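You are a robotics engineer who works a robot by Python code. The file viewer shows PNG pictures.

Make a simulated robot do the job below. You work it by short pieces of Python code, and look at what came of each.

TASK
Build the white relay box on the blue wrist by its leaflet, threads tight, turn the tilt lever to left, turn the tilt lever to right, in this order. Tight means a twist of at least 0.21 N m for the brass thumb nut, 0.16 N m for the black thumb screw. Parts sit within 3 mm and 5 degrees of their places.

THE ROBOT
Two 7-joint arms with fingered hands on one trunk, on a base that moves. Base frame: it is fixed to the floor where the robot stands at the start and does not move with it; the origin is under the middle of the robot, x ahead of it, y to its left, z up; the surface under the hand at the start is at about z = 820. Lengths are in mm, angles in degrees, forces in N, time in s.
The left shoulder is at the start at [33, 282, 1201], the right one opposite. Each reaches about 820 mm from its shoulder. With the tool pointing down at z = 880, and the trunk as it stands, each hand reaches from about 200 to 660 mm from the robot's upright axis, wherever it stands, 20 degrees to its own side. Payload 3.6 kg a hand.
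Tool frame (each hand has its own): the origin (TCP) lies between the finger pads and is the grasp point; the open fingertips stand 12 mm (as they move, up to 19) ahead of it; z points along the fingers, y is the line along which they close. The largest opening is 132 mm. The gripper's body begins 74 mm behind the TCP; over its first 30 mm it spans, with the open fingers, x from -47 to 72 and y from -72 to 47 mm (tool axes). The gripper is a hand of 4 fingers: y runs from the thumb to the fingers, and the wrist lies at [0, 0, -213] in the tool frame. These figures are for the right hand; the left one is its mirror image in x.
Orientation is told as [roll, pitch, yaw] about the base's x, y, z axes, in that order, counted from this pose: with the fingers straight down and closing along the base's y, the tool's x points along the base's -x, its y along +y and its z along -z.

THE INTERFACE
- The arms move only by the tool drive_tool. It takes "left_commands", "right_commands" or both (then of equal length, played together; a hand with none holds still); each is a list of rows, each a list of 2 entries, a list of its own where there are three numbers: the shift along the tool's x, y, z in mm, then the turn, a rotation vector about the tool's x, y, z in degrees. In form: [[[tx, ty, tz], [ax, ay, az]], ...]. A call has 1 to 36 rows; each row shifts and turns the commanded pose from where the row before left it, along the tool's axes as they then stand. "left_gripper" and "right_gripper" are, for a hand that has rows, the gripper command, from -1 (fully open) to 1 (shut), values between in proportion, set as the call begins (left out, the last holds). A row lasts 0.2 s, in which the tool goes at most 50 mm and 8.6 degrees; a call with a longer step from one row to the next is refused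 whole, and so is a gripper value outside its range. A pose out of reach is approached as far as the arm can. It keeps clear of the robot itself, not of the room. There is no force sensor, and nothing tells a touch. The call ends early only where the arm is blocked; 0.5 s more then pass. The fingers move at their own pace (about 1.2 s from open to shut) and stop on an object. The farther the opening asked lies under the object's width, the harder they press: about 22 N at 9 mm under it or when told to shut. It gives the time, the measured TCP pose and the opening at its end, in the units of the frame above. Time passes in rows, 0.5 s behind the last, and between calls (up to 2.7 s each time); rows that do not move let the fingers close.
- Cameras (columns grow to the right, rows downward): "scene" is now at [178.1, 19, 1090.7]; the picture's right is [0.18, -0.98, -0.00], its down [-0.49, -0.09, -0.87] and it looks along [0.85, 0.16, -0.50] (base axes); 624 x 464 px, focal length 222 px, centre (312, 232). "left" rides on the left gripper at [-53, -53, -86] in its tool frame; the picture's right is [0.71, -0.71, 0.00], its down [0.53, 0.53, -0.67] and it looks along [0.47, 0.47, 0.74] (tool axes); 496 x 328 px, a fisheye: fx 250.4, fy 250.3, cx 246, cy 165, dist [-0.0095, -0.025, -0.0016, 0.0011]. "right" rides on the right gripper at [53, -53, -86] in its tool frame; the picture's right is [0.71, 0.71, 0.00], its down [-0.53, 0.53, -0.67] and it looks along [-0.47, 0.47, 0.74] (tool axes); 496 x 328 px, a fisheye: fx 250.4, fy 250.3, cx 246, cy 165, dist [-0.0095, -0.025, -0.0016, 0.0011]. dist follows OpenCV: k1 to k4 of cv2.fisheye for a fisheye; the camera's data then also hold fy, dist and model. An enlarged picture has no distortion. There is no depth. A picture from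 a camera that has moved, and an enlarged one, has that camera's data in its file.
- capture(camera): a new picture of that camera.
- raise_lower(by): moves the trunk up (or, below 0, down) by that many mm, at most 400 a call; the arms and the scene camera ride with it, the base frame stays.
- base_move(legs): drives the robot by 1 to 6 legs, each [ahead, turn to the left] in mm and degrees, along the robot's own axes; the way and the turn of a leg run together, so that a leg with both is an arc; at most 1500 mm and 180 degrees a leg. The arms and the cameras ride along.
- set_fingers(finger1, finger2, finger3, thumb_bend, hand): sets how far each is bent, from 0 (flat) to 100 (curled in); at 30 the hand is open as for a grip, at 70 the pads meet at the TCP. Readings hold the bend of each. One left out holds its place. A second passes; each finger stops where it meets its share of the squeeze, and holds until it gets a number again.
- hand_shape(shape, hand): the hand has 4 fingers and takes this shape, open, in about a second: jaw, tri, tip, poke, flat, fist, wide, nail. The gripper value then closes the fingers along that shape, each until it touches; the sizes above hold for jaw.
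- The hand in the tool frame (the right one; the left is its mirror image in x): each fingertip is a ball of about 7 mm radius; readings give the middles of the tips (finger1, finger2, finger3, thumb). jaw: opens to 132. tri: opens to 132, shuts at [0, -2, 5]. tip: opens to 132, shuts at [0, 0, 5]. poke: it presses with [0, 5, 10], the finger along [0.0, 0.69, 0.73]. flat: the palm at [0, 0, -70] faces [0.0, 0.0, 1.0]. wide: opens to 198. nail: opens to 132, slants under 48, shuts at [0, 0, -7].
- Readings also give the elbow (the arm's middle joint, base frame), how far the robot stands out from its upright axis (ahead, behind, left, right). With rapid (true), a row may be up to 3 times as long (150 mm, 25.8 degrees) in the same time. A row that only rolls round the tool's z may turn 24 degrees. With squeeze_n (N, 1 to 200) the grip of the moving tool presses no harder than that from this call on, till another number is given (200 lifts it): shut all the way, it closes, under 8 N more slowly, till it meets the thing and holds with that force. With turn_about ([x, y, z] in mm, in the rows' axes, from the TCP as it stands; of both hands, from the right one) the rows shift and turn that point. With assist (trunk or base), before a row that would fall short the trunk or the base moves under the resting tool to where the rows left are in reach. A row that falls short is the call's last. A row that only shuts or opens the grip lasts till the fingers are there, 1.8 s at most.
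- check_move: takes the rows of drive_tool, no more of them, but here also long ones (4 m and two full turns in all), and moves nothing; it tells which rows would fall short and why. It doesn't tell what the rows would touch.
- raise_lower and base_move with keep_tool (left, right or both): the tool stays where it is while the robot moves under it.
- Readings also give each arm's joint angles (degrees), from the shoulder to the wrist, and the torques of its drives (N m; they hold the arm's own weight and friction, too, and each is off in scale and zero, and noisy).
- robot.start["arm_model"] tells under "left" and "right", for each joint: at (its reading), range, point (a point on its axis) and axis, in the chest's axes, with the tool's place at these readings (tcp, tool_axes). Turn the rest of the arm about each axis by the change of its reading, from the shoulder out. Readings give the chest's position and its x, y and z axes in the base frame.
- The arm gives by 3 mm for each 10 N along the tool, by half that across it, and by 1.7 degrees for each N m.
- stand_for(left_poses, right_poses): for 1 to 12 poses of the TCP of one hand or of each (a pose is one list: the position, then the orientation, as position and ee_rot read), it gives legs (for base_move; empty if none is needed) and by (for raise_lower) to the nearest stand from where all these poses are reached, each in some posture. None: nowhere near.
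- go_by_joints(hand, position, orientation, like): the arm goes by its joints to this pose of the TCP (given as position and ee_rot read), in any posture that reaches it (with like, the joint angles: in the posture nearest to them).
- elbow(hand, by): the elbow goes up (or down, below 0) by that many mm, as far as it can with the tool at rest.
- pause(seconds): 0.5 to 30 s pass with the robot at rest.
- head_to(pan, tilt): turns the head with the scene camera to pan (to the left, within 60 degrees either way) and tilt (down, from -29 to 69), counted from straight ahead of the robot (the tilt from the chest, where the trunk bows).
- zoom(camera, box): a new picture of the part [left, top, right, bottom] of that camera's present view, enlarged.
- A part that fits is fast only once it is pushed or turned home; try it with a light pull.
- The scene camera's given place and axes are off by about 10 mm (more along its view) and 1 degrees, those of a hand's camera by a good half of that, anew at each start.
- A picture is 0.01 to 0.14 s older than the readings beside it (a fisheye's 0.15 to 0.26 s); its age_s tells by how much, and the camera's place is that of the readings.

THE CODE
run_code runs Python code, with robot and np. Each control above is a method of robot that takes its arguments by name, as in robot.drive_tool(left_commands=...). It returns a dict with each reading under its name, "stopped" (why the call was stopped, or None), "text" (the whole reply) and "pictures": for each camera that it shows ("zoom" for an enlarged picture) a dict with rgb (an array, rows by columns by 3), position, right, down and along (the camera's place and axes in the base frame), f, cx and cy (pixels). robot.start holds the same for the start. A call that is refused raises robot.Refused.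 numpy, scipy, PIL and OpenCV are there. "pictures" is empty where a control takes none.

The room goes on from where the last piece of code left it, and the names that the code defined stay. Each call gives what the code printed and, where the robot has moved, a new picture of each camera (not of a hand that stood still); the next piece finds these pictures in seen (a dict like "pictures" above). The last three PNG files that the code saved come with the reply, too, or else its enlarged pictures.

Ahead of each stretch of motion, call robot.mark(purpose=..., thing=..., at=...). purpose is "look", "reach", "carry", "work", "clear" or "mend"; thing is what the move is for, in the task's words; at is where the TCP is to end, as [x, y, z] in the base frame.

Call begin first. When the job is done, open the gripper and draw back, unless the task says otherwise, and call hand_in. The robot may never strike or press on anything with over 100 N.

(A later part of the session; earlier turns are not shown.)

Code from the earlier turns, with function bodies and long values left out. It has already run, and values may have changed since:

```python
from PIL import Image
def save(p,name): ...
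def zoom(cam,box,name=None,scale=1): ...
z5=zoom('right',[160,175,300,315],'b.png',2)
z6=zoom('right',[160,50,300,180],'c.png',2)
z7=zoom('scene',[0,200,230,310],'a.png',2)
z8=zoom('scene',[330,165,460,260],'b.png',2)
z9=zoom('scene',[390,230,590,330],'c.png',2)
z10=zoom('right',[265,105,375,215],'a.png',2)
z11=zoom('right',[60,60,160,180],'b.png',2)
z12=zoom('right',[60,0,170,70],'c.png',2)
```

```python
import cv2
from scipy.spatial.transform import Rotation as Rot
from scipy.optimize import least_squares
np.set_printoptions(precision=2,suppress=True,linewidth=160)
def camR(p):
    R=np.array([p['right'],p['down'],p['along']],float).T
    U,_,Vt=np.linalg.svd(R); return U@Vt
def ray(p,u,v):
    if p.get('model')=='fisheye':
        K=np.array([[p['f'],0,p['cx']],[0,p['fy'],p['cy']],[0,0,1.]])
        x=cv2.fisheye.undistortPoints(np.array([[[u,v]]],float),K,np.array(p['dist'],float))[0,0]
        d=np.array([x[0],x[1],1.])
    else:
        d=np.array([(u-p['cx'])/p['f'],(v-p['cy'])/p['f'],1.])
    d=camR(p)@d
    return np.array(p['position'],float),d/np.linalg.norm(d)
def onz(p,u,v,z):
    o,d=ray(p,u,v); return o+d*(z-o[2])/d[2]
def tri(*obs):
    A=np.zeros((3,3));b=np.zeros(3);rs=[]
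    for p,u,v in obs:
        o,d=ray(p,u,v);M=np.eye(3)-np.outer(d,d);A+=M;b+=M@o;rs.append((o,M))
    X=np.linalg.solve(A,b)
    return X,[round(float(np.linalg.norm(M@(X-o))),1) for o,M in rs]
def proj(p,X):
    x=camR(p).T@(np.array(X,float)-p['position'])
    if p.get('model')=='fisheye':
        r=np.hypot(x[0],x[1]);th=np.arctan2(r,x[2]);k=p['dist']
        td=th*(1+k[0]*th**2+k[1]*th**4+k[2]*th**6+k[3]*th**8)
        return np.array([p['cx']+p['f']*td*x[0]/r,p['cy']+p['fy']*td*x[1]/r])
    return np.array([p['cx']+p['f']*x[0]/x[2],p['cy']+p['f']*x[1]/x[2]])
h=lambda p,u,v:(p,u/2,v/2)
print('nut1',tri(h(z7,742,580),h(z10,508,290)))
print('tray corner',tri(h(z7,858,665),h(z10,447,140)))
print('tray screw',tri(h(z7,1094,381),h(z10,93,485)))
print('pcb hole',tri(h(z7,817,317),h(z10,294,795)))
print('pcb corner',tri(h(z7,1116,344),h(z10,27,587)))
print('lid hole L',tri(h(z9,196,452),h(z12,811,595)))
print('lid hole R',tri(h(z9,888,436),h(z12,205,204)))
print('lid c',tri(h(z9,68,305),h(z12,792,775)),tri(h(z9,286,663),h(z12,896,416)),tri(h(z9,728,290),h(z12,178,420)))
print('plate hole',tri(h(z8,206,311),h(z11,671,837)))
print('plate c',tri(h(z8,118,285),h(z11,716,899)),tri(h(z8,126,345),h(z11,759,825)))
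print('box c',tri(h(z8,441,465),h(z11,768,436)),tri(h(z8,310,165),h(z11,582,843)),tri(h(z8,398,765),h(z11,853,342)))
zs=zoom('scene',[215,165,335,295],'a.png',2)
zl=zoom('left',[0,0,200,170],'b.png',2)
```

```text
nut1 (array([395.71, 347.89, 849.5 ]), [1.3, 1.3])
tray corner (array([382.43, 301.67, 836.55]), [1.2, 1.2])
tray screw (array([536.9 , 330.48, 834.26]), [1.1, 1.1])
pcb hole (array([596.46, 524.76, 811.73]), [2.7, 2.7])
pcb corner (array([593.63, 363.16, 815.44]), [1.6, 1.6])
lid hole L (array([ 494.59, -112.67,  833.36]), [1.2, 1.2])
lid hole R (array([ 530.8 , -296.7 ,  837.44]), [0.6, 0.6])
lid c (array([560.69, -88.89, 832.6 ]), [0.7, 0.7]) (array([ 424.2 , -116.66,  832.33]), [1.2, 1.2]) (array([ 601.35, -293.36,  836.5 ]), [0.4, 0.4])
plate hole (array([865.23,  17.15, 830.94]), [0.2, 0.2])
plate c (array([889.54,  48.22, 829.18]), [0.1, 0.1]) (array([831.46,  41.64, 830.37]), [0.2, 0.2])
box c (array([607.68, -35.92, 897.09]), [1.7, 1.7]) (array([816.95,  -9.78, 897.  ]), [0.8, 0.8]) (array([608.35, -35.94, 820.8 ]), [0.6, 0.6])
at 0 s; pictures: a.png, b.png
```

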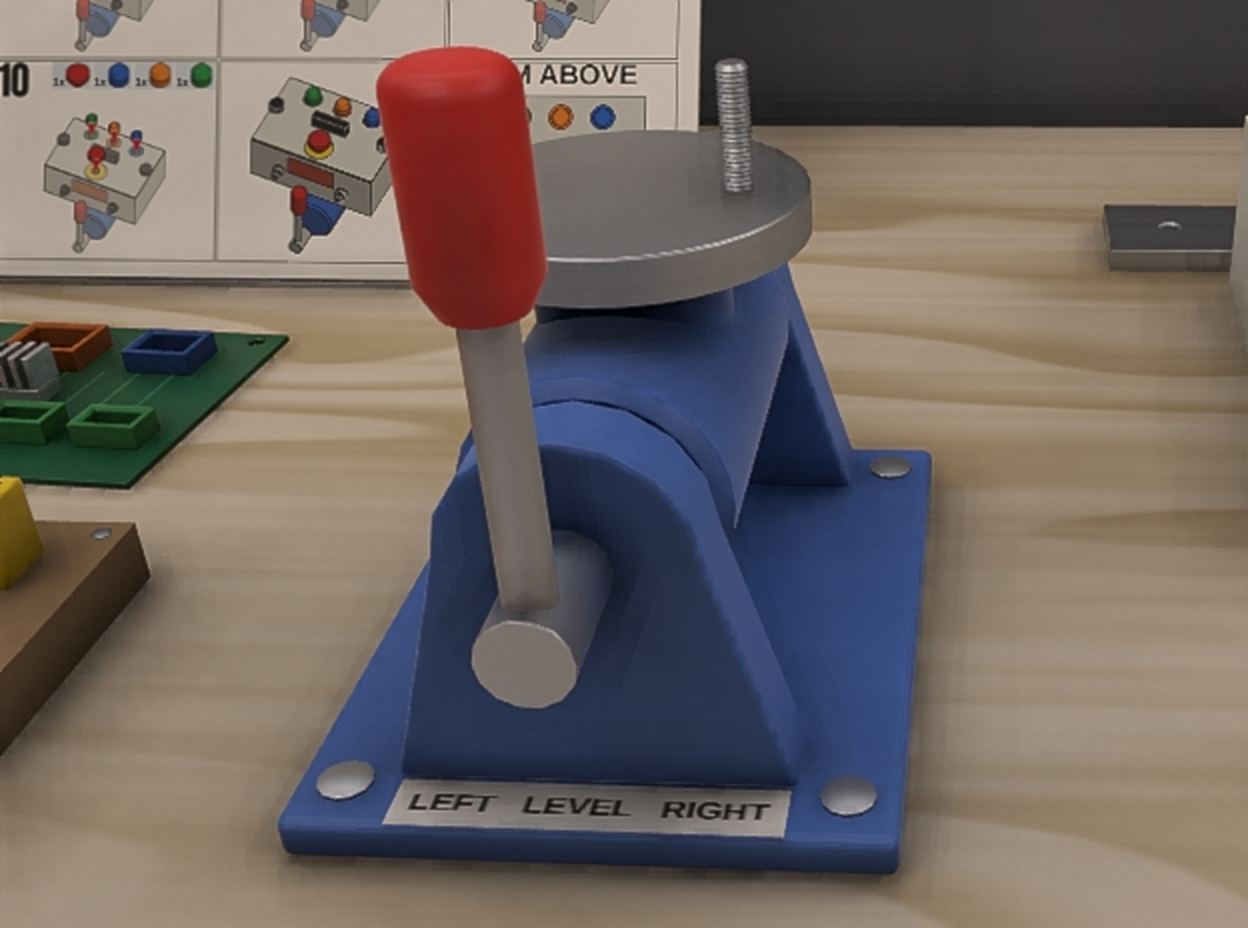

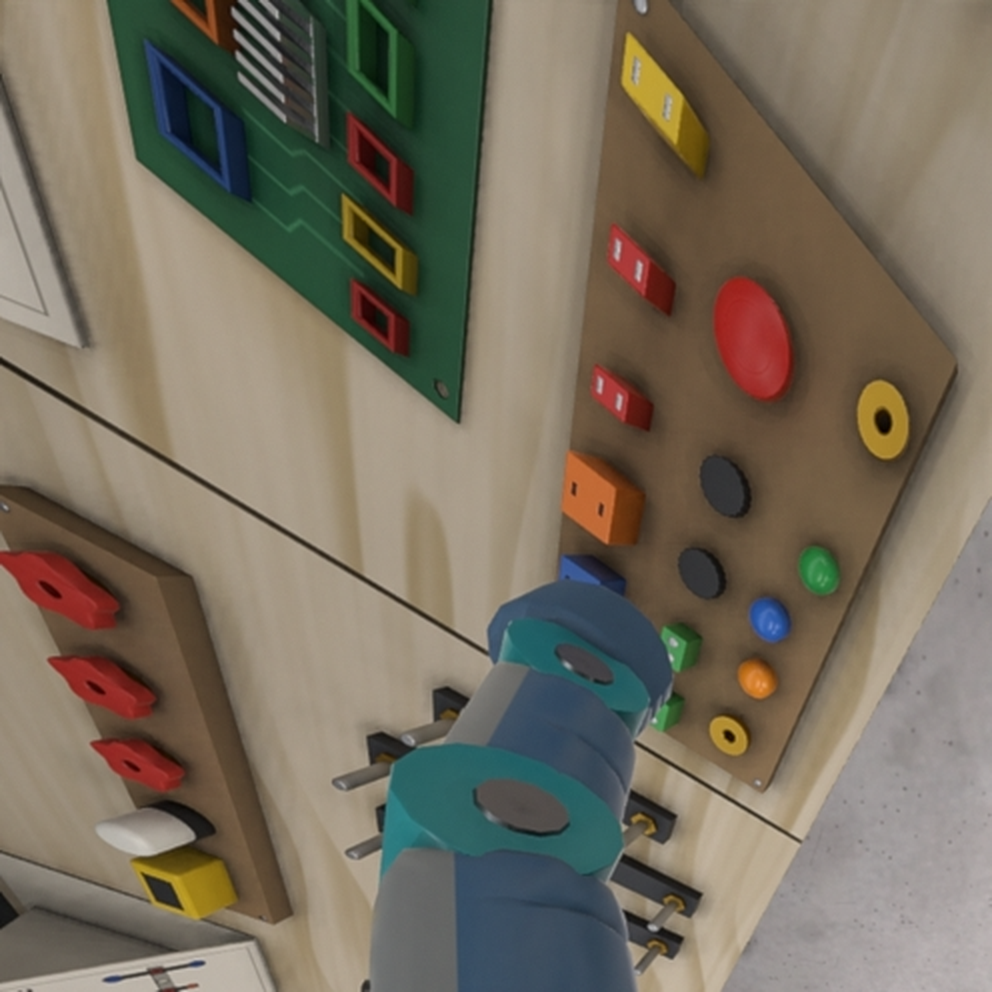

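```python
print('rivets',tri(h(zs,345,779),h(z6,767,470)),tri(h(zs,848,796),h(z6,463,244)),tri(h(zs,890,466),h(z6,211,596)))
print('stud R top',tri(h(zs,732,63),h(z6,336,787)),'base',tri(h(zs,738,187),h(z6,349,718)))
print('lever top',tri(h(zs,450,66),h(z6,694,628)))
print('shaft end',tri(h(zs,524,663),h(z6,697,368)))
S=robot.start['pictures']['scene']
for uv in [(0,329),(300,339),(623,352)]: print('edge',onz(S,*uv,820))
print('stud L top',onz(z6,515/2,885/2,985), 'base', onz(z6,519/2,815/2,955))
for n,a,b in [('yellow',(1005,351),(191,524)),('red1',(884,350),(297,594)),('red2',(757,349),(398,660)),('orange',(630,330),(499,735)),('blue1',(510,331),(586,788)),('blue2',(396,330),(671,843)),
  ('green1',(384,418),(711,700)),('green2',(252,413),(795,758)),('scr1',(662,452),(513,540)),('scr2',(533,448),(607,605)),('redcap',(828,437),(385,465)),('green cap',(502,560),(666,428)),('blue cap',(420,520),(710,527)),('orange cap',(288,528),(797,572))]:
    print(n,tri(h(z7,*a),h(z10,*b)))
print('nut2',tri(h(z7,157,523),h(zl,729,736)), 'nut1',tri(h(z7,742,580),h(zl,883,420)),tri(h(z10,508,290),h(zl,883,420)))
```

```text
rivets (array([449.19, 205.19, 831.18]), [0.2, 0.2]) (array([464.59,  81.17, 832.02]), [0.8, 0.8]) (array([626.04, 100.81, 831.35]), [0.6, 0.6])
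stud R top (array([551.87, 126.08, 983.62]), [1.0, 1.0]) base (array([552.12, 125.97, 951.79]), [1.3, 1.3])
lever top (array([ 431.93,  141.83, 1014.88]), [0.9, 0.9])
shaft end (array([422.66, 139.35, 894.71]), [0.8, 0.8])
edge [295.24 480.26 820.  ]
edge [356.2   68.19 820.  ]
edge [ 412.76 -335.1   820.  ]
stud L top [543.04 184.49 985.  ] base [542.19 183.39 955.  ]
yellow (array([512.87, 344.91, 860.82]), [1.8, 1.8])
red1 (array([508.79, 394.83, 858.34]), [2.4, 2.4])
red2 (array([504.06, 446.85, 855.83]), [2.0, 2.0])
orange (array([497.75, 494.95, 862.86]), [2.6, 2.6])
blue1 (array([492.04, 544.33, 860.4 ]), [2.2, 2.2])
blue2 (array([487.44, 595.4 , 858.25]), [3.2, 3.2])
green1 (array([439.86, 539.16, 855.08]), [3.5, 3.5])
green2 (array([433.49, 587.49, 855.43]), [3.3, 3.3])
scr1 (array([449.22, 435.3 , 847.28]), [1.9, 1.9])
scr2 (array([443.25, 482.94, 847.  ]), [2.4, 2.4])
redcap (array([457.25, 372.16, 856.1 ]), [1.6, 1.6])
green cap (array([389.32, 425.99, 850.35]), [1.5, 1.5])
blue cap (array([400.49, 472.41, 850.16]), [2.1, 2.1])
orange cap (array([390.56, 511.69, 849.01]), [2.5, 2.5])
nut2 (array([394.02, 557.78, 845.08]), [5.5, 5.5]) nut1 (array([401.59, 340.68, 852.41]), [7.9, 7.9]) (array([398.86, 337.35, 866.27]), [7.0, 7.0])
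at 0 s; pictures: none, as the robot has not moved
```

```python
zoom('right',[400,185,496,328],'a.png',2)
zoom('left',[380,0,496,328],'b.png',2)
for z in (835,):
    print(robot.stand_for(right_poses=[[868,-15,z,0,0,8],[722,-97,900,0,0,8],[547,155,1000,0,0,8],[513,-205,850,0,0,8]])['text'])
    print(robot.stand_for(left_poses=[[490,595,850,0,0,8],[650,450,840,0,0,8],[547,155,970,0,0,8],[547,155,1130,0,0,8],[395,345,850,0,0,8]])['text'])
    print(robot.stand_for(right_poses=[[868,-15,z,0,0,8],[722,-97,900,0,0,8],[547,155,1000,0,0,8],[513,-205,850,0,0,8]],left_poses=[[490,595,850,0,0,8],[650,450,840,0,0,8],[547,155,970,0,0,8],[547,155,1130,0,0,8]])['text'])
```

```text
legs: [[225.0, 0.0], [0.0, 60.0]]
by: 100.0
legs: [[150.0, 0.0]]
by: -100.0
legs: None
by: None
at 0 s; pictures: scene, a.png, b.png
```

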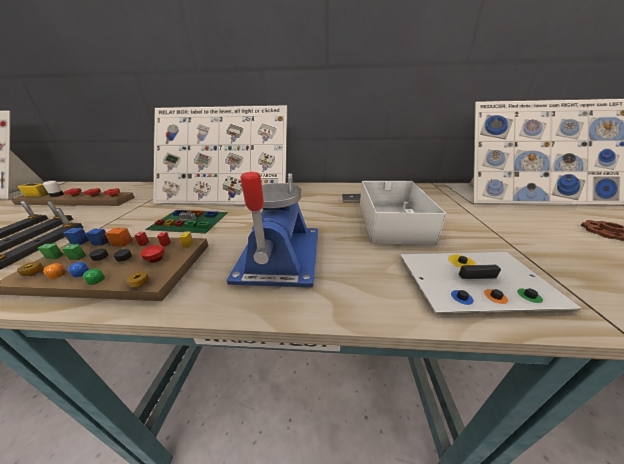

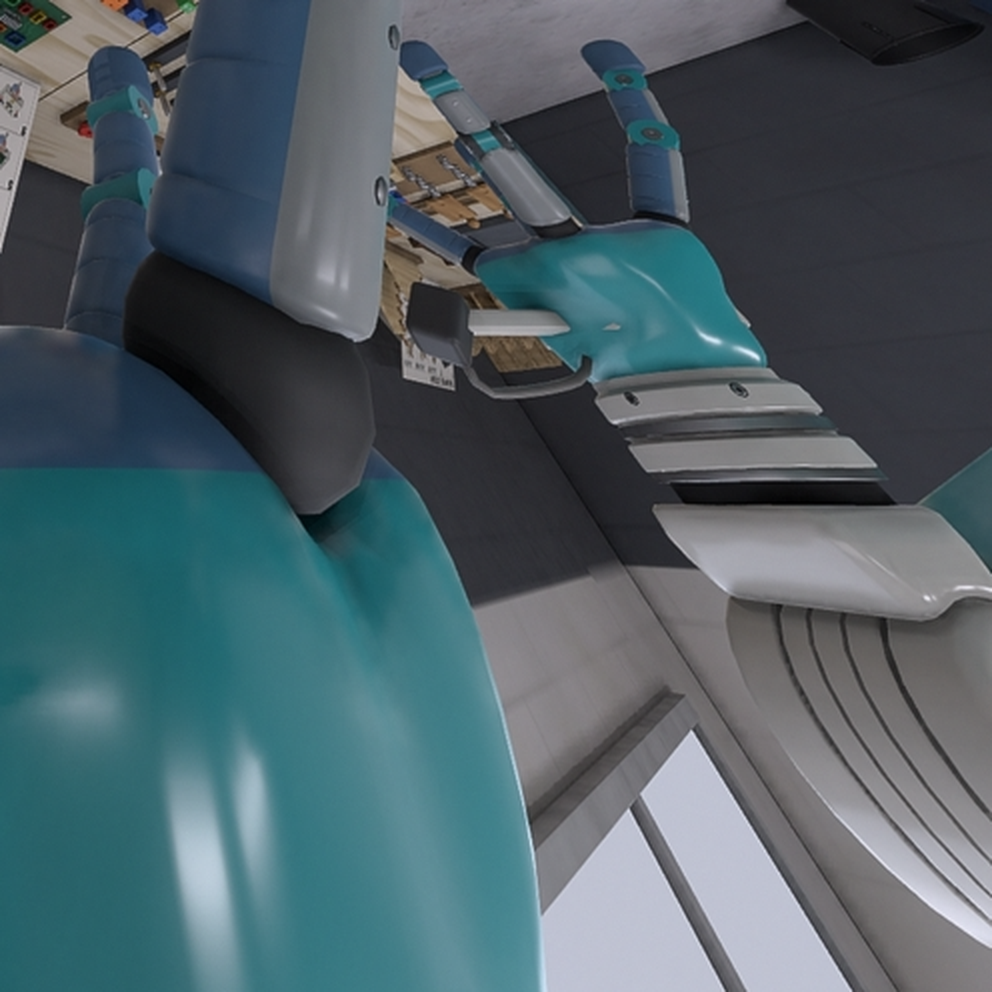

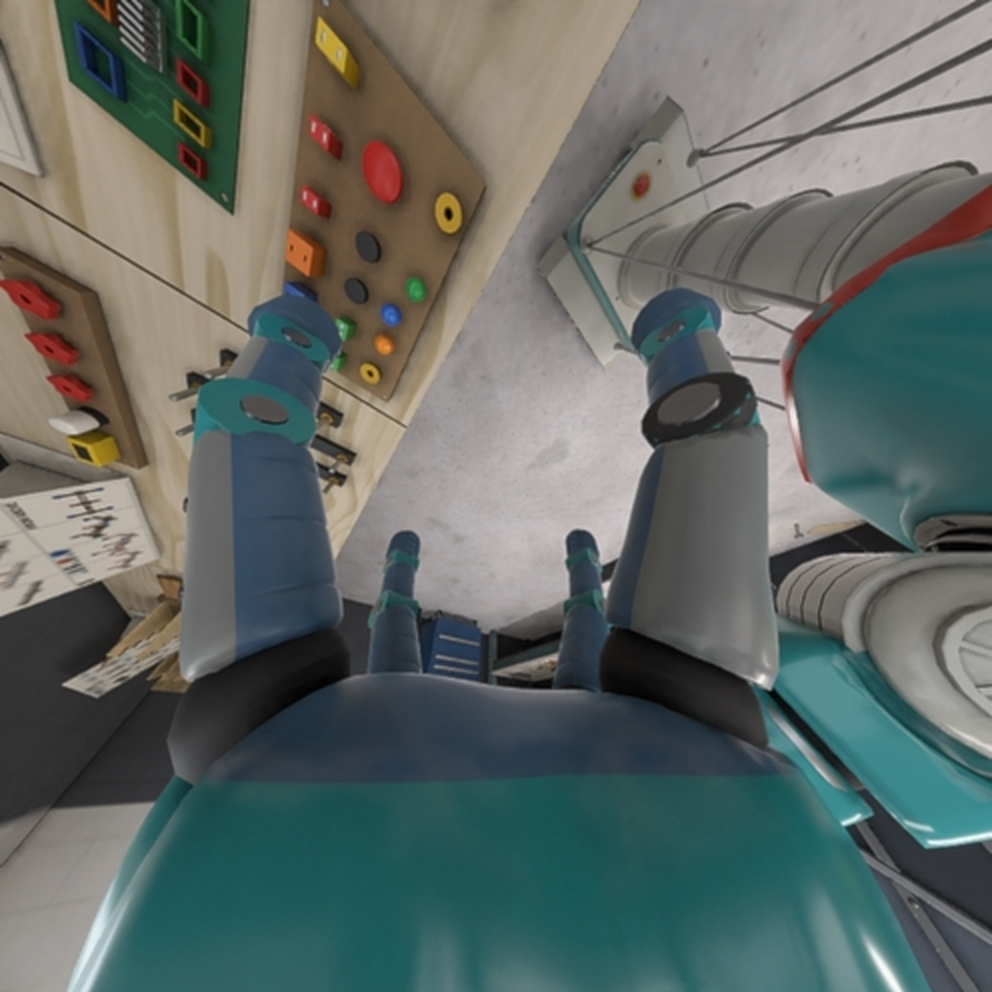

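```python
AM=robot.start['arm_model']
R0=np.diag([-1.,1,-1])
def ee2R(e): return Rot.from_euler('xyz',e,degrees=True).as_matrix()@R0
def R2ee(R): return Rot.from_matrix(R@R0.T).as_euler('xyz',degrees=True)
def Ryaw(y): return ee2R([0,0,y])
def rotv(a,t):
    a=np.asarray(a,float);a=a/np.linalg.norm(a);c,s=np.cos(t),np.sin(t)
    K=np.array([[0,-a[2],a[1]],[a[2],0,-a[0]],[-a[1],a[0],0]])
    return np.eye(3)+s*K+(1-c)*K@K
def fk(hand,q,full=False):
    m=AM[hand];R=np.eye(3);t=np.zeros(3);pts=[];axs=[]
    for i in range(7):
        a=np.array(m['axis'][i]);p=np.array(m['point'][i])
        pts.append(R@p+t);axs.append(R@a)
        Ri=rotv(a,np.radians(q[i]-m['at'][i]))
        t=R@(p-Ri@p)+t;R=R@Ri
    P=R@np.array(m['tcp'])+t;Rt=R@np.array(m['tool_axes']).T
    return (P,Rt,np.array(pts),np.array(axs)) if full else (P,Rt)
def ik(hand,P,R,q0,it=60,margin=2):
    lo,hi=np.array(AM[hand]['range']).T;q=np.array(q0,float)
    for k in range(it):
        p,r,pts,axs=fk(hand,q,True)
        e=np.r_[P-p,200*Rot.from_matrix(R@r.T).as_rotvec()]
        if np.linalg.norm(e)<0.2: break
        J=np.vstack([np.cross(axs,p-pts).T,200*axs.T])
        free=np.ones(7,bool)
        for _ in range(3):
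            Jf=J*free
            dq=np.degrees(Jf.T@np.linalg.solve(Jf@Jf.T+100*np.eye(6),e))
            bad=((q+dq>hi-margin)&(q>=hi-margin-1e-6))|((q+dq<lo+margin)&(q<=lo+margin+1e-6))
            if not (bad&free).any(): break
            free&=~bad
        dq*=min(1,20/max(1e-9,np.abs(dq).max()))
        q=np.clip(q+dq,lo+margin,hi-margin)
    return q,np.linalg.norm(e)
st=robot.start
for hd in ('left','right'):
    P,R=fk(hd,st[hd+'_joint angles'])
    C=np.array(st['chest axes']).T
    print(hd,C@P+st['chest position'],R2ee(C@R),np.array(st['chest axes']).T@P+st['chest position'],np.array(st['chest axes'])@P+st['chest position'])
    pts=np.array(AM[hd]['point']);print(np.linalg.norm(pts[3]-pts[1]),np.linalg.norm(pts[5]-pts[3]))
```

```text
left [ 273.96  395.17 1163.37] [-0.01 -0.03  0.06] [ 273.96  395.17 1163.37] [ 274.88  395.18 1171.88]
313.3214802722597 289.41530712800943
right [ 350.34   34.92 1239.17] [-0.04 -0.05  0.06] [ 350.34   34.92 1239.17] [ 348.88   34.91 1249.94]
313.42729619482736 289.4179503762681
at 0 s; pictures: none, as the robot has not moved
```

```python
zb=zoom('left',[300,0,496,130],'a.png',2)
zb2=zoom('right',[330,0,496,110],'b.png',2)
zb3=zoom('scene',[0,300,624,464],'c.png',2)
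print({k:v for k,v in zb.items() if k!='rgb'})
rng=np.random.default_rng(0)
def chest(x,y,hd,dz):
    Rz=Rot.from_euler('z',hd,degrees=True).as_matrix()
    return np.array([x,y,1197.4+dz])+Rz@np.array([5.5,0,0]),Rz@Rot.from_euler('y',-0.9,degrees=True).as_matrix()
def reach(hand,stand,P,yaw=8,n=6):
    c,C=chest(*stand);Pl=C.T@(np.array(P,float)-c);Rl=C.T@Ryaw(yaw)
    lo,hi=np.array(AM[hand]['range']).T
    best=None
    for k in range(n):
        q0=np.array(AM[hand]['at']) if k==0 else lo+(hi-lo)*rng.random(7)
        q,e=ik(hand,Pl,Rl,q0)
        if best is None or e<best[1]: best=(q,e)
        if e<0.5: break
    return best
tg={'plate':('right',[868,-15,838]),'box':('right',[722,-97,890]),'wristR':('right',[547,155,970]),'wristRhi':('right',[547,155,1100]),'lid':('right',[513,-205,850]),
 'blue2':('left',[487,595,855]),'pcb':('left',[650,450,840]),'wristL':('left',[547,155,970]),'wristLhi':('left',[547,155,1130]),'nut1':('left',[396,345,850])}
for stand in [(150,20,8,0),(150,20,15,50),(200,30,15,50),(200,40,20,100),(200,40,25,100),(150,30,30,50),(230,40,20,100)]:
    print(stand,{k:round(reach(hd,stand,P)[1]) for k,(hd,P) in tg.items()})
```

```text
{'position': array([ 329.8,  343.3, 1246.9]), 'right': array([-0.71, -0.71,  0.  ]), 'down': array([-0.52,  0.53,  0.67]), 'along': array([-0.47,  0.47, -0.74]), 'f': 247.8, 'cx': -35.6, 'cy': 531.3, 'age_s': 0.179}
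(150, 20, 8, 0) {'plate': 85, 'box': 0, 'wristR': 0, 'wristRhi': 0, 'lid': 0, 'blue2': 0, 'pcb': 0, 'wristL': 0, 'wristLhi': 0, 'nut1': 0}
(150, 20, 15, 50) {'plate': 67, 'box': 0, 'wristR': 0, 'wristRhi': 0, 'lid': 0, 'blue2': 0, 'pcb': 0, 'wristL': 0, 'wristLhi': 0, 'nut1': 0}
(200, 30, 15, 50) {'plate': 28, 'box': 0, 'wristR': 0, 'wristRhi': 0, 'lid': 0, 'blue2': 0, 'pcb': 0, 'wristL': 0, 'wristLhi': 0, 'nut1': 0}
(200, 40, 20, 100) {'plate': 19, 'box': 0, 'wristR': 0, 'wristRhi': 0, 'lid': 0, 'blue2': 0, 'pcb': 0, 'wristL': 0, 'wristLhi': 0, 'nut1': 0}
(200, 40, 25, 100) {'plate': 0, 'box': 0, 'wristR': 0, 'wristRhi': 0, 'lid': 0, 'blue2': 0, 'pcb': 2, 'wristL': 0, 'wristLhi': 0, 'nut1': 0}
(150, 30, 30, 50) {'plate': 3, 'box': 0, 'wristR': 0, 'wristRhi': 0, 'lid': 0, 'blue2': 0, 'pcb': 47, 'wristL': 0, 'wristLhi': 0, 'nut1': 0}
(230, 40, 20, 100) {'plate': 0, 'box': 0, 'wristR': 0, 'wristRhi': 0, 'lid': 0, 'blue2': 0, 'pcb': 0, 'wristL': 0, 'wristLhi': 0, 'nut1': 0}
at 0 s; pictures: a.png, b.png, c.png
```

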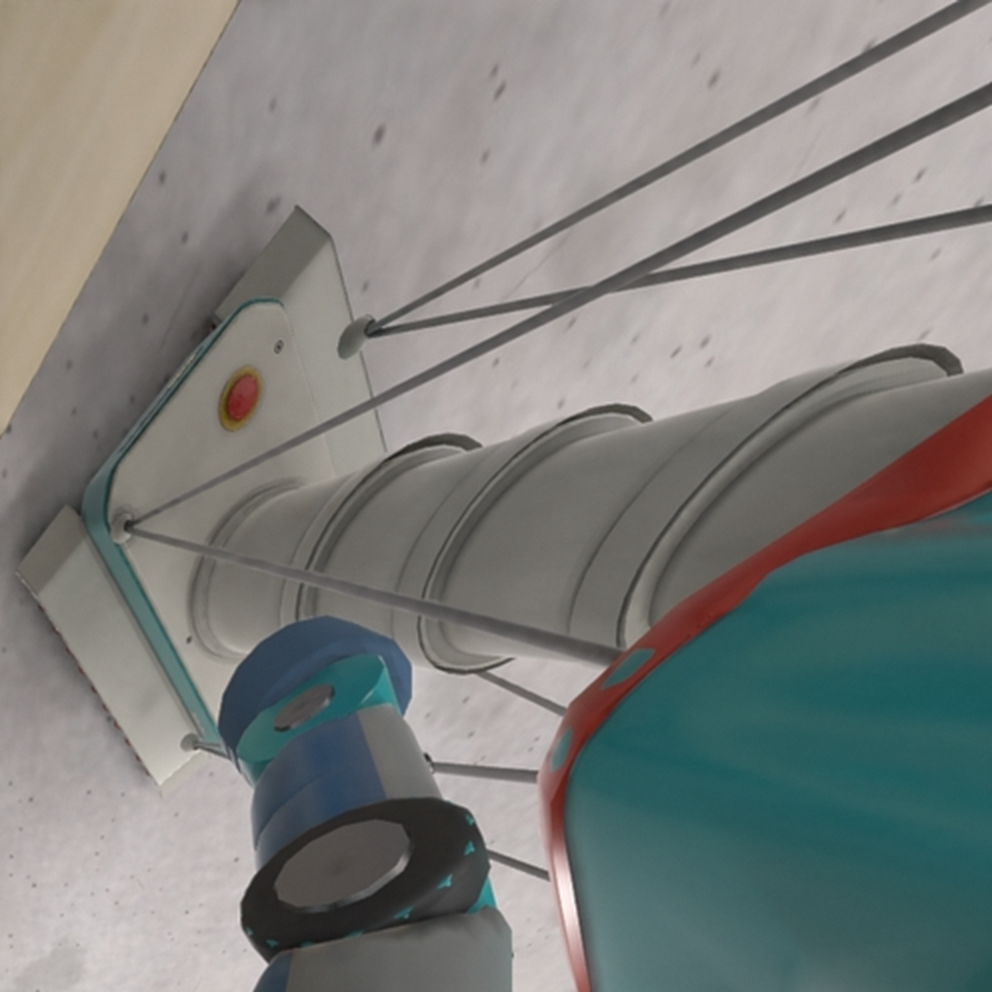

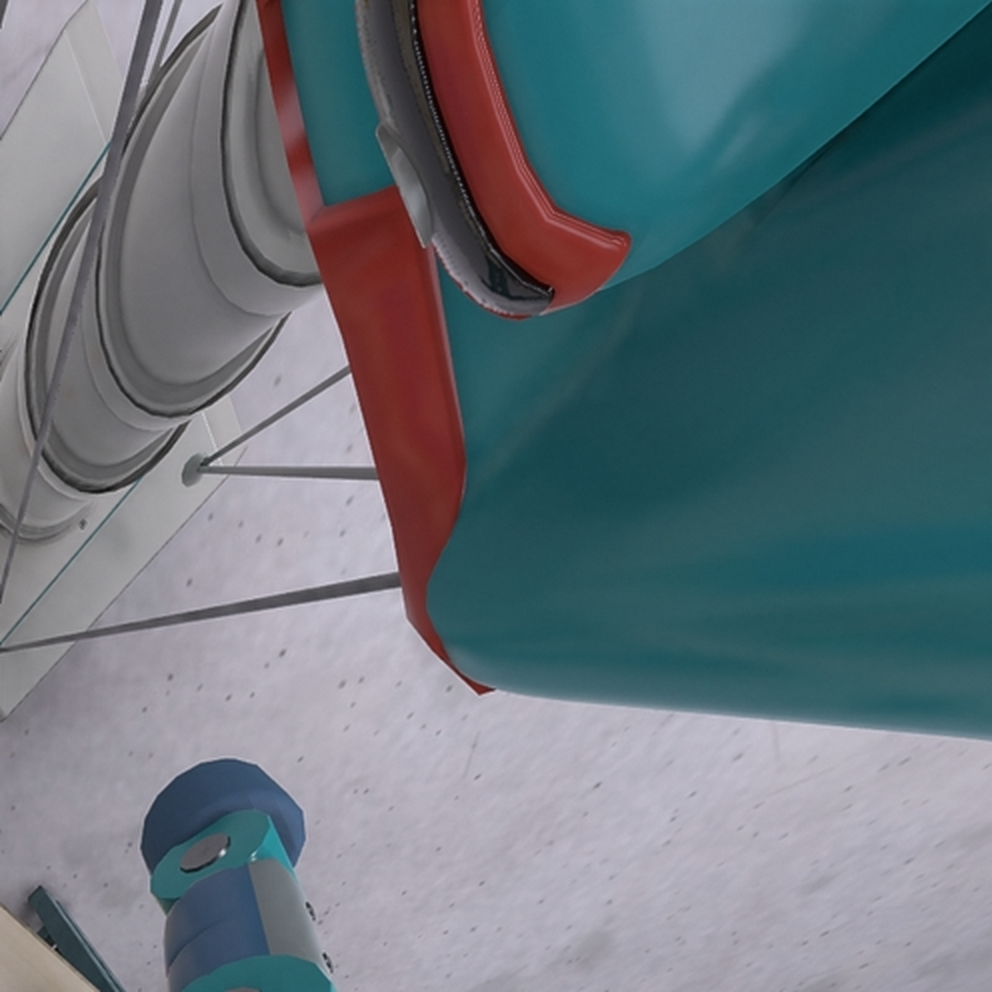

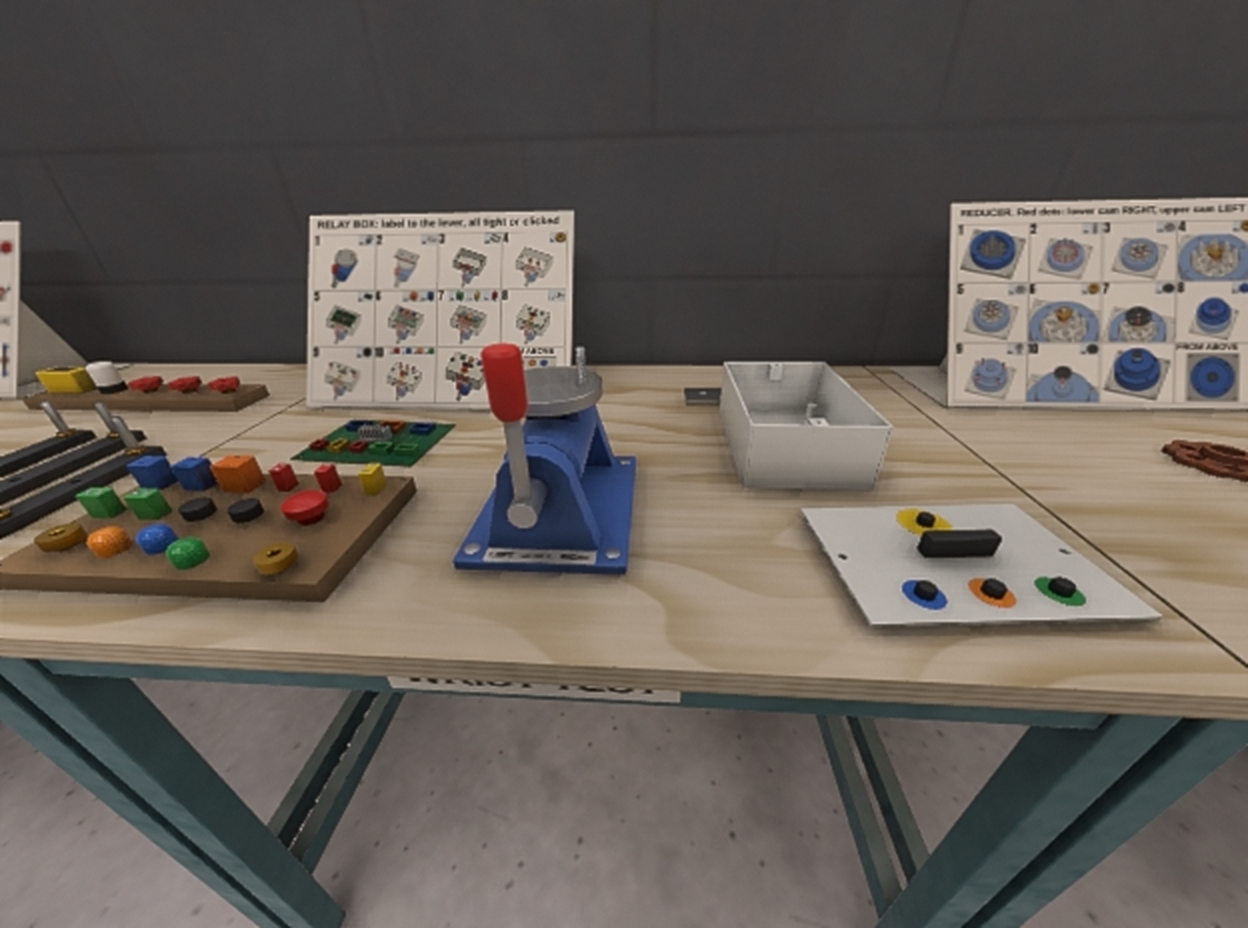

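```python
print(tri(h(zb,125,527),h(zb2,200,468)))
for z in (100,150,200,250):
    print(z,[onz(zb,u/2,v/2,z) for u,v in [(125,527),(372,327),(192,742),(298,208),(20,578),(160,785)]])
    print('  R',[onz(zb2,u/2,v/2,z) for u,v in [(200,468),(0,720)]])
def plane(p,a,b):
    o,d1=ray(p,a[0]/2,a[1]/2);o,d2=ray(p,b[0]/2,b[1]/2);n=np.cross(d1,d2);n/=np.linalg.norm(n);return n,n@o
def line2(pl1,pl2,zs_=(200,500,800,1000)):
    return [np.r_[np.linalg.solve(np.array([pl1[0][:2],pl2[0][:2]]),[pl1[1]-pl1[0][2]*z,pl2[1]-pl2[0][2]*z]),z] for z in zs_]
Lw={'A':((125,527),(992,95)),'B':((125,527),(615,657)),'C':((372,327),(985,0)),'D':((372,327),(992,213)),'E':((432,765),(538,777))}
Rw={'a':((0,652),(398,580)),'b':((0,595),(165,0)),'c':((200,468),(375,473)),'d':((200,468),(348,370))}
for k,l in Lw.items():
    for j,r in Rw.items():
        print(k,j,[np.round(x) for x in line2(plane(zb,*l),plane(zb2,*r))])
print('legs',onz(zb3,343/2,925/2,0),onz(zb3,878/2,925/2,0))
print('trunk corner', tri(h(zb,540,790),h(zb2,483,692)))
```

```text
(array([162.66, 138.4 , 706.72]), [115.3, 115.3])
100 [array([183.13,  50.47, 100.  ]), array([ 112.06, -276.72,  100.  ]), array([-168.22,  108.08,  100.  ]), array([ 270.54, -236.96,  100.  ]), array([254.97, 203.2 , 100.  ]), array([-193.72,  189.52,  100.  ])]
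  R [array([-180.79,  181.  ,  100.  ]), array([211.38, 216.44, 100.  ])]
150 [array([189.52,  63.23, 150.  ]), array([ 121.56, -249.69,  150.  ]), array([-146.5 ,  118.33,  150.  ]), array([ 273.12, -211.67,  150.  ]), array([258.24, 209.31, 150.  ]), array([-170.9 ,  196.22,  150.  ])]
  R [array([-161.16,  172.91,  150.  ]), array([214.99, 206.91, 150.  ])]
200 [array([195.91,  76.  , 200.  ]), array([ 131.05, -222.66,  200.  ]), array([-124.79,  128.59,  200.  ]), array([ 275.71, -186.37,  200.  ]), array([261.5 , 215.42, 200.  ]), array([-148.07,  202.93,  200.  ])]
  R [array([-141.54,  164.82,  200.  ]), array([218.59, 197.37, 200.  ])]
250 [array([202.31,  88.77, 250.  ]), array([ 140.54, -195.63,  250.  ]), array([-103.08,  138.84,  250.  ]), array([ 278.29, -161.07,  250.  ]), array([264.76, 221.53, 250.  ]), array([-125.25,  209.63,  250.  ])]
  R [array([-121.91,  156.73,  250.  ]), array([222.2 , 187.83, 250.  ])]
A a [array([205.,  96., 200.]), array([204.,  86., 500.]), array([202.,  76., 800.]), array([ 201.,   69., 1000.])]
A b [array([221., 130., 200.]), array([192.,  60., 500.]), array([162., -11., 800.]), array([ 143.,  -58., 1000.])]
A c [array([ 115., -101.,  200.]), array([140., -53., 500.]), array([165.,  -6., 800.]), array([ 181.,   26., 1000.])]
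A d [array([188.,  58., 200.]), array([186.,  48., 500.]), array([185.,  38., 800.]), array([ 184.,   32., 1000.])]
B a [array([214.,  89., 200.]), array([173., 109., 500.]), array([131., 130., 800.]), array([ 103.,  143., 1000.])]
B b [array([668., 407., 200.]), array([-582., -420.,  500.]), array([-1832., -1248.,   800.]), array([-2665., -1799.,  1000.])]
B c [array([ 46., -29., 200.]), array([ 60.,  30., 500.]), array([ 73.,  89., 800.]), array([  82.,  129., 1000.])]
B d [array([176.,  62., 200.]), array([117.,  71., 500.]), array([ 59.,  79., 800.]), array([  20.,   85., 1000.])]
C a [array([258.,  56., 200.]), array([242.,  57., 500.]), array([225.,  58., 800.]), array([ 214.,   59., 1000.])]
C b [array([320., 191., 200.]), array([263., 104., 500.]), array([206.,  16., 800.]), array([ 168.,  -42., 1000.])]
C c [array([ 164., -151.,  200.]), array([175., -89., 500.]), array([186., -28., 800.]), array([ 193.,   14., 1000.])]
C d [array([250.,  38., 200.]), array([231.,  34., 500.]), array([212.,  29., 800.]), array([ 199.,   27., 1000.])]
D a [array([318.,  11., 200.]), array([267.,  38., 500.]), array([216.,  65., 800.]), array([ 182.,   84., 1000.])]
D b [array([604., 367., 200.]), array([375., 174., 500.]), array([147., -20., 800.]), array([  -5., -149., 1000.])]
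D c [array([ 177., -165.,  200.]), array([169., -84., 500.]), array([162.,  -2., 800.]), array([ 156.,   52., 1000.])]
D d [array([321.,  15., 200.]), array([257.,  25., 500.]), array([192.,  36., 800.]), array([ 149.,   43., 1000.])]
E a [array([ 17., 238., 200.]), array([ 38., 211., 500.]), array([ 59., 184., 800.]), array([  72.,  167., 1000.])]
E b [array([-1122.,  -703.,   200.]), array([-1163.,  -781.,   500.]), array([-1205.,  -859.,   800.]), array([-1232.,  -911.,  1000.])]
E c [array([-110.,  133.,  200.]), array([-47., 141., 500.]), array([ 16., 149., 800.]), array([  58.,  154., 1000.])]
E d [array([-91., 148., 200.]), array([-62., 129., 500.]), array([-33., 109., 800.]), array([ -14.,   96., 1000.])]
legs [353.43 552.77   0.  ] [ 524.29 -369.86    0.  ]
trunk corner (array([ 106.49,  196.92, 1009.06]), [2.6, 2.6])
at 0 s; pictures: none, as the robot has not moved
```

```python
import time
from scipy.ndimage import map_coordinates,gaussian_filter
from PIL import ImageDraw
CAL={c:np.zeros(6) for c in ('scene','left','right')}   # d (mm, camera axes), w (deg)
STN={}   # (station,cam) -> dict(given pose, tcp)
SERR={}  # (station,cam) -> 6 small errors
G={'st':0,'r':robot.start}
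def E(w): return Rot.from_rotvec(np.radians(w)).as_matrix()
def campose(key,cal=None,se=None):
    s=STN[key];cal=CAL[key[1]] if cal is None else cal;se=SERR.get(key,np.zeros(6)) if se is None else se
    R=s['R']@E(cal[3:]);t=s['t']+s['R']@cal[:3]
    N=E(se[3:]);return N@R,s['piv']+se[:3]+N@(t-s['piv'])
def reg(p,cam):
    key=(G['st'],cam)
    if key not in STN:
        STN[key]={'R':camR(p),'t':np.array(p['position'],float),'piv':np.array(p['position'] if cam=='scene' else G['r'][cam+'_position'],float),'Rt':None if cam=='scene' else ee2R(G['r'][cam+'_ee_rot'])}
    p['key']=key;return p
def P2(p,X):
    R,t=campose(p['key']);x=(np.asarray(X,float)-t)@R
    return np.stack([p['cx']+p['f']*x[...,0]/x[...,2],p['cy']+p['f']*x[...,1]/x[...,2]],-1)
def nrm(p,uv): return np.array([(uv[0]-p['cx'])/p['f'],(uv[1]-p['cy'])/p['f']])
def RAY(p,uv):
    R,t=campose(p['key']);d=R@np.r_[nrm(p,uv),1];return t,d/np.linalg.norm(d)
def ONZ(p,uv,z):
    o,d=RAY(p,uv);return o+d*(z-o[2])/d[2]
def TRI(*obs):
    A=np.zeros((3,3));b=np.zeros(3);rs=[]
    for p,uv in obs:
        o,d=RAY(p,uv);M=np.eye(3)-np.outer(d,d);A+=M;b+=M@o;rs.append((o,M))
    X=np.linalg.solve(A,b);return X,[round(float(np.linalg.norm(M@(X-o))),2) for o,M in rs]
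BASEP={}
def basepic(cam):
    key=(G['st'],cam)
    if key not in BASEP: BASEP[key]=reg(robot.capture(camera=cam)['pictures'][cam],cam)
    return BASEP[key]
def look(cam,X,half):
    b=basepic(cam);R,t=campose(b['key']);q=dict(b);q.update(position=t,right=R[:,0],down=R[:,1],along=R[:,2])
    X=np.array(X,float);d=X-t;d/=np.linalg.norm(d);a=np.cross(d,[0.1,0.2,1]);a/=np.linalg.norm(a);c=np.cross(d,a)
    uv=np.array([proj(q,X+half*(np.cos(s)*a+np.sin(s)*c)) for s in np.arange(0,6.28,0.39)])
    H,W=b['rgb'].shape[:2];lo=np.maximum(np.floor(uv.min(0)),0);hi=np.minimum(np.ceil(uv.max(0)),[W,H])
    if (hi-lo).min()<3: raise ValueError('out of view')
    return reg(robot.zoom(camera=cam,box=[int(lo[0]),int(lo[1]),int(hi[0]),int(hi[1])])['pictures']['zoom'],cam)
def samp(p,uv,sig=0.8):
    k=('g',sig)
    if k not in p: p[k]=gaussian_filter(np.asarray(p['rgb'],float),(sig,sig,0))
    return np.stack([map_coordinates(p[k][...,c],[uv[...,1]-.5,uv[...,0]-.5],order=1,mode='nearest') for c in range(3)],-1)
def edges(p,uv,n,w,wt=None,thr=2.0):
    s=np.arange(-w,w+.01,0.25);pts=uv[:,None]+s[None,:,None]*n[:,None]
    t=np.stack([-n[:,1],n[:,0]],1)[:,None]
    I=sum(samp(p,pts+k*t) for k in(-1.5,0,1.5))/3;g=np.gradient(I,0.25,axis=1)
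    g=np.linalg.norm(g,axis=2) if wt is None else g@np.array(wt,float)
    g=gaussian_filter(g,(0,2));j=np.argmax(g,1);m=g[np.arange(len(j)),j]
    H,W=p['rgb'].shape[:2];out=uv+s[j][:,None]*n
    ok=(j>0)&(j<len(s)-1)&(m>thr)&(out[:,0]>2)&(out[:,1]>2)&(out[:,0]<W-2)&(out[:,1]<H-2)
    return out,ok
def circ(C,r,a,Rm=np.eye(3)): return np.asarray(C,float)+r*np.stack([np.cos(a),np.sin(a),0*a],1)@Rm.T
def fitc(p,C,r,w=(12,5,3),wt=None,arcs=((0,360),),fixr=False,Rm=np.eye(3),thr=2.0):
    C=np.array(C,float);a=np.radians(np.concatenate([np.arange(x,y,4.) for x,y in arcs]))
    for ww in w:
        uv=P2(p,circ(C,r,a,Rm));t=P2(p,circ(C,r,a+.01,Rm))-uv;n=np.stack([t[:,1],-t[:,0]],1);n/=np.linalg.norm(n,axis=1)[:,None]
        n*=np.sign(((uv-P2(p,C))*n).sum(1))[:,None]
        e,ok=edges(p,uv,n,ww,wt,thr)
        if ok.sum()<5: return None
        f=lambda x:((P2(p,circ(C+Rm@[x[0],x[1],0],r+(0 if fixr else x[2]),a[ok],Rm))-e[ok])*n[ok]).sum(1)
        s=least_squares(f,np.zeros(3),loss='cauchy',f_scale=max(0.5,ww/8));C=C+Rm@[s.x[0],s.x[1],0];r+=0 if fixr else s.x[2]
    p.setdefault('ov',[]).append((P2(p,circ(C,r,np.arange(0,6.3,.1),Rm)),e[ok]))
    return {'p':p,'uv':P2(p,C),'C':C,'r':r,'q':round(float((np.abs(s.fun)<1).sum()/len(a)),2)}
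def fitl(p,A,B,w=(10,4,2),wt=None,spans=((0.1,0.9),),thr=2.0):
    a,b=P2(p,A),P2(p,B);s=np.concatenate([np.linspace(x,y,25) for x,y in spans])[:,None]
    for ww in w:
        t=(b-a)/np.linalg.norm(b-a);n=np.array([t[1],-t[0]]);uv=a+s*(b-a)
        e,ok=edges(p,uv,np.tile(n,(len(s),1)),ww,wt,thr)
        if ok.sum()<4: return None
        o=(e-uv)[ok]@n;sol=least_squares(lambda x:x[0]*(1-s[ok,0])+x[1]*s[ok,0]-o,[np.median(o)]*2,loss='cauchy',f_scale=0.5)
        a=a+sol.x[0]*n;b=b+sol.x[1]*n
    p.setdefault('ov',[]).append((np.array([a,b]),e[ok]))
    return a,b
def isect(l1,l2):
    x=np.cross(np.cross(np.r_[l1[0],1],np.r_[l1[1],1]),np.cross(np.r_[l2[0],1],np.r_[l2[1],1]));return x[:2]/x[2]
def img(p,scale=1.,extra=()):
    im=Image.fromarray(np.asarray(p['rgb']).astype(np.uint8));im=im.resize((int(im.width*scale),int(im.height*scale)),Image.LANCZOS);d=ImageDraw.Draw(im)
    for c,e in p.get('ov',[]):
        d.line([tuple(x) for x in c*scale-.5],fill=(0,255,255),width=1)
    for X in extra:
        uv=P2(p,X)*scale-.5
        if uv.ndim==1: d.line([uv[0]-5,uv[1],uv[0]+5,uv[1]],fill=(255,0,255));d.line([uv[0],uv[1]-5,uv[0],uv[1]+5],fill=(255,0,255))
        else: d.line([tuple(x) for x in uv],fill=(255,0,255),width=1)
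    return im
def show(ps,name='a.png',scale=1.,extra=(),cols=3):
    ims=[p if isinstance(p,Image.Image) else img(p,scale,extra) for p in ps];cols=min(cols,len(ims))
    w=max(i.width for i in ims);hh=max(i.height for i in ims);o=Image.new('RGB',(w*cols,hh*((len(ims)+cols-1)//cols)))
    for k,i in enumerate(ims): o.paste(i,((k%cols)*w,(k//cols)*hh))
    o.save(name)
t0=time.time()
ps=[look('right',[547,155,965],70),look('scene',[547,155,965],70),look('right',[457,143,832],80),look('scene',[457,143,832],80),look('left',[450,400,845],100),look('right',[513,-205,835],130)]
print(time.time()-t0,[(p['rgb'].shape,p['f']) for p in ps])
show(ps,scale=0.8)
P0=ps
```

```text
6.996116876602173 [((496, 496, 3), 1576.4), ((464, 624, 3), 1289.7), ((496, 496, 3), 1484.4), ((464, 624, 3), 1097.6), ((496, 496, 3), 666.6), ((496, 496, 3), 479.5)]
at 0 s; pictures: a.png
```

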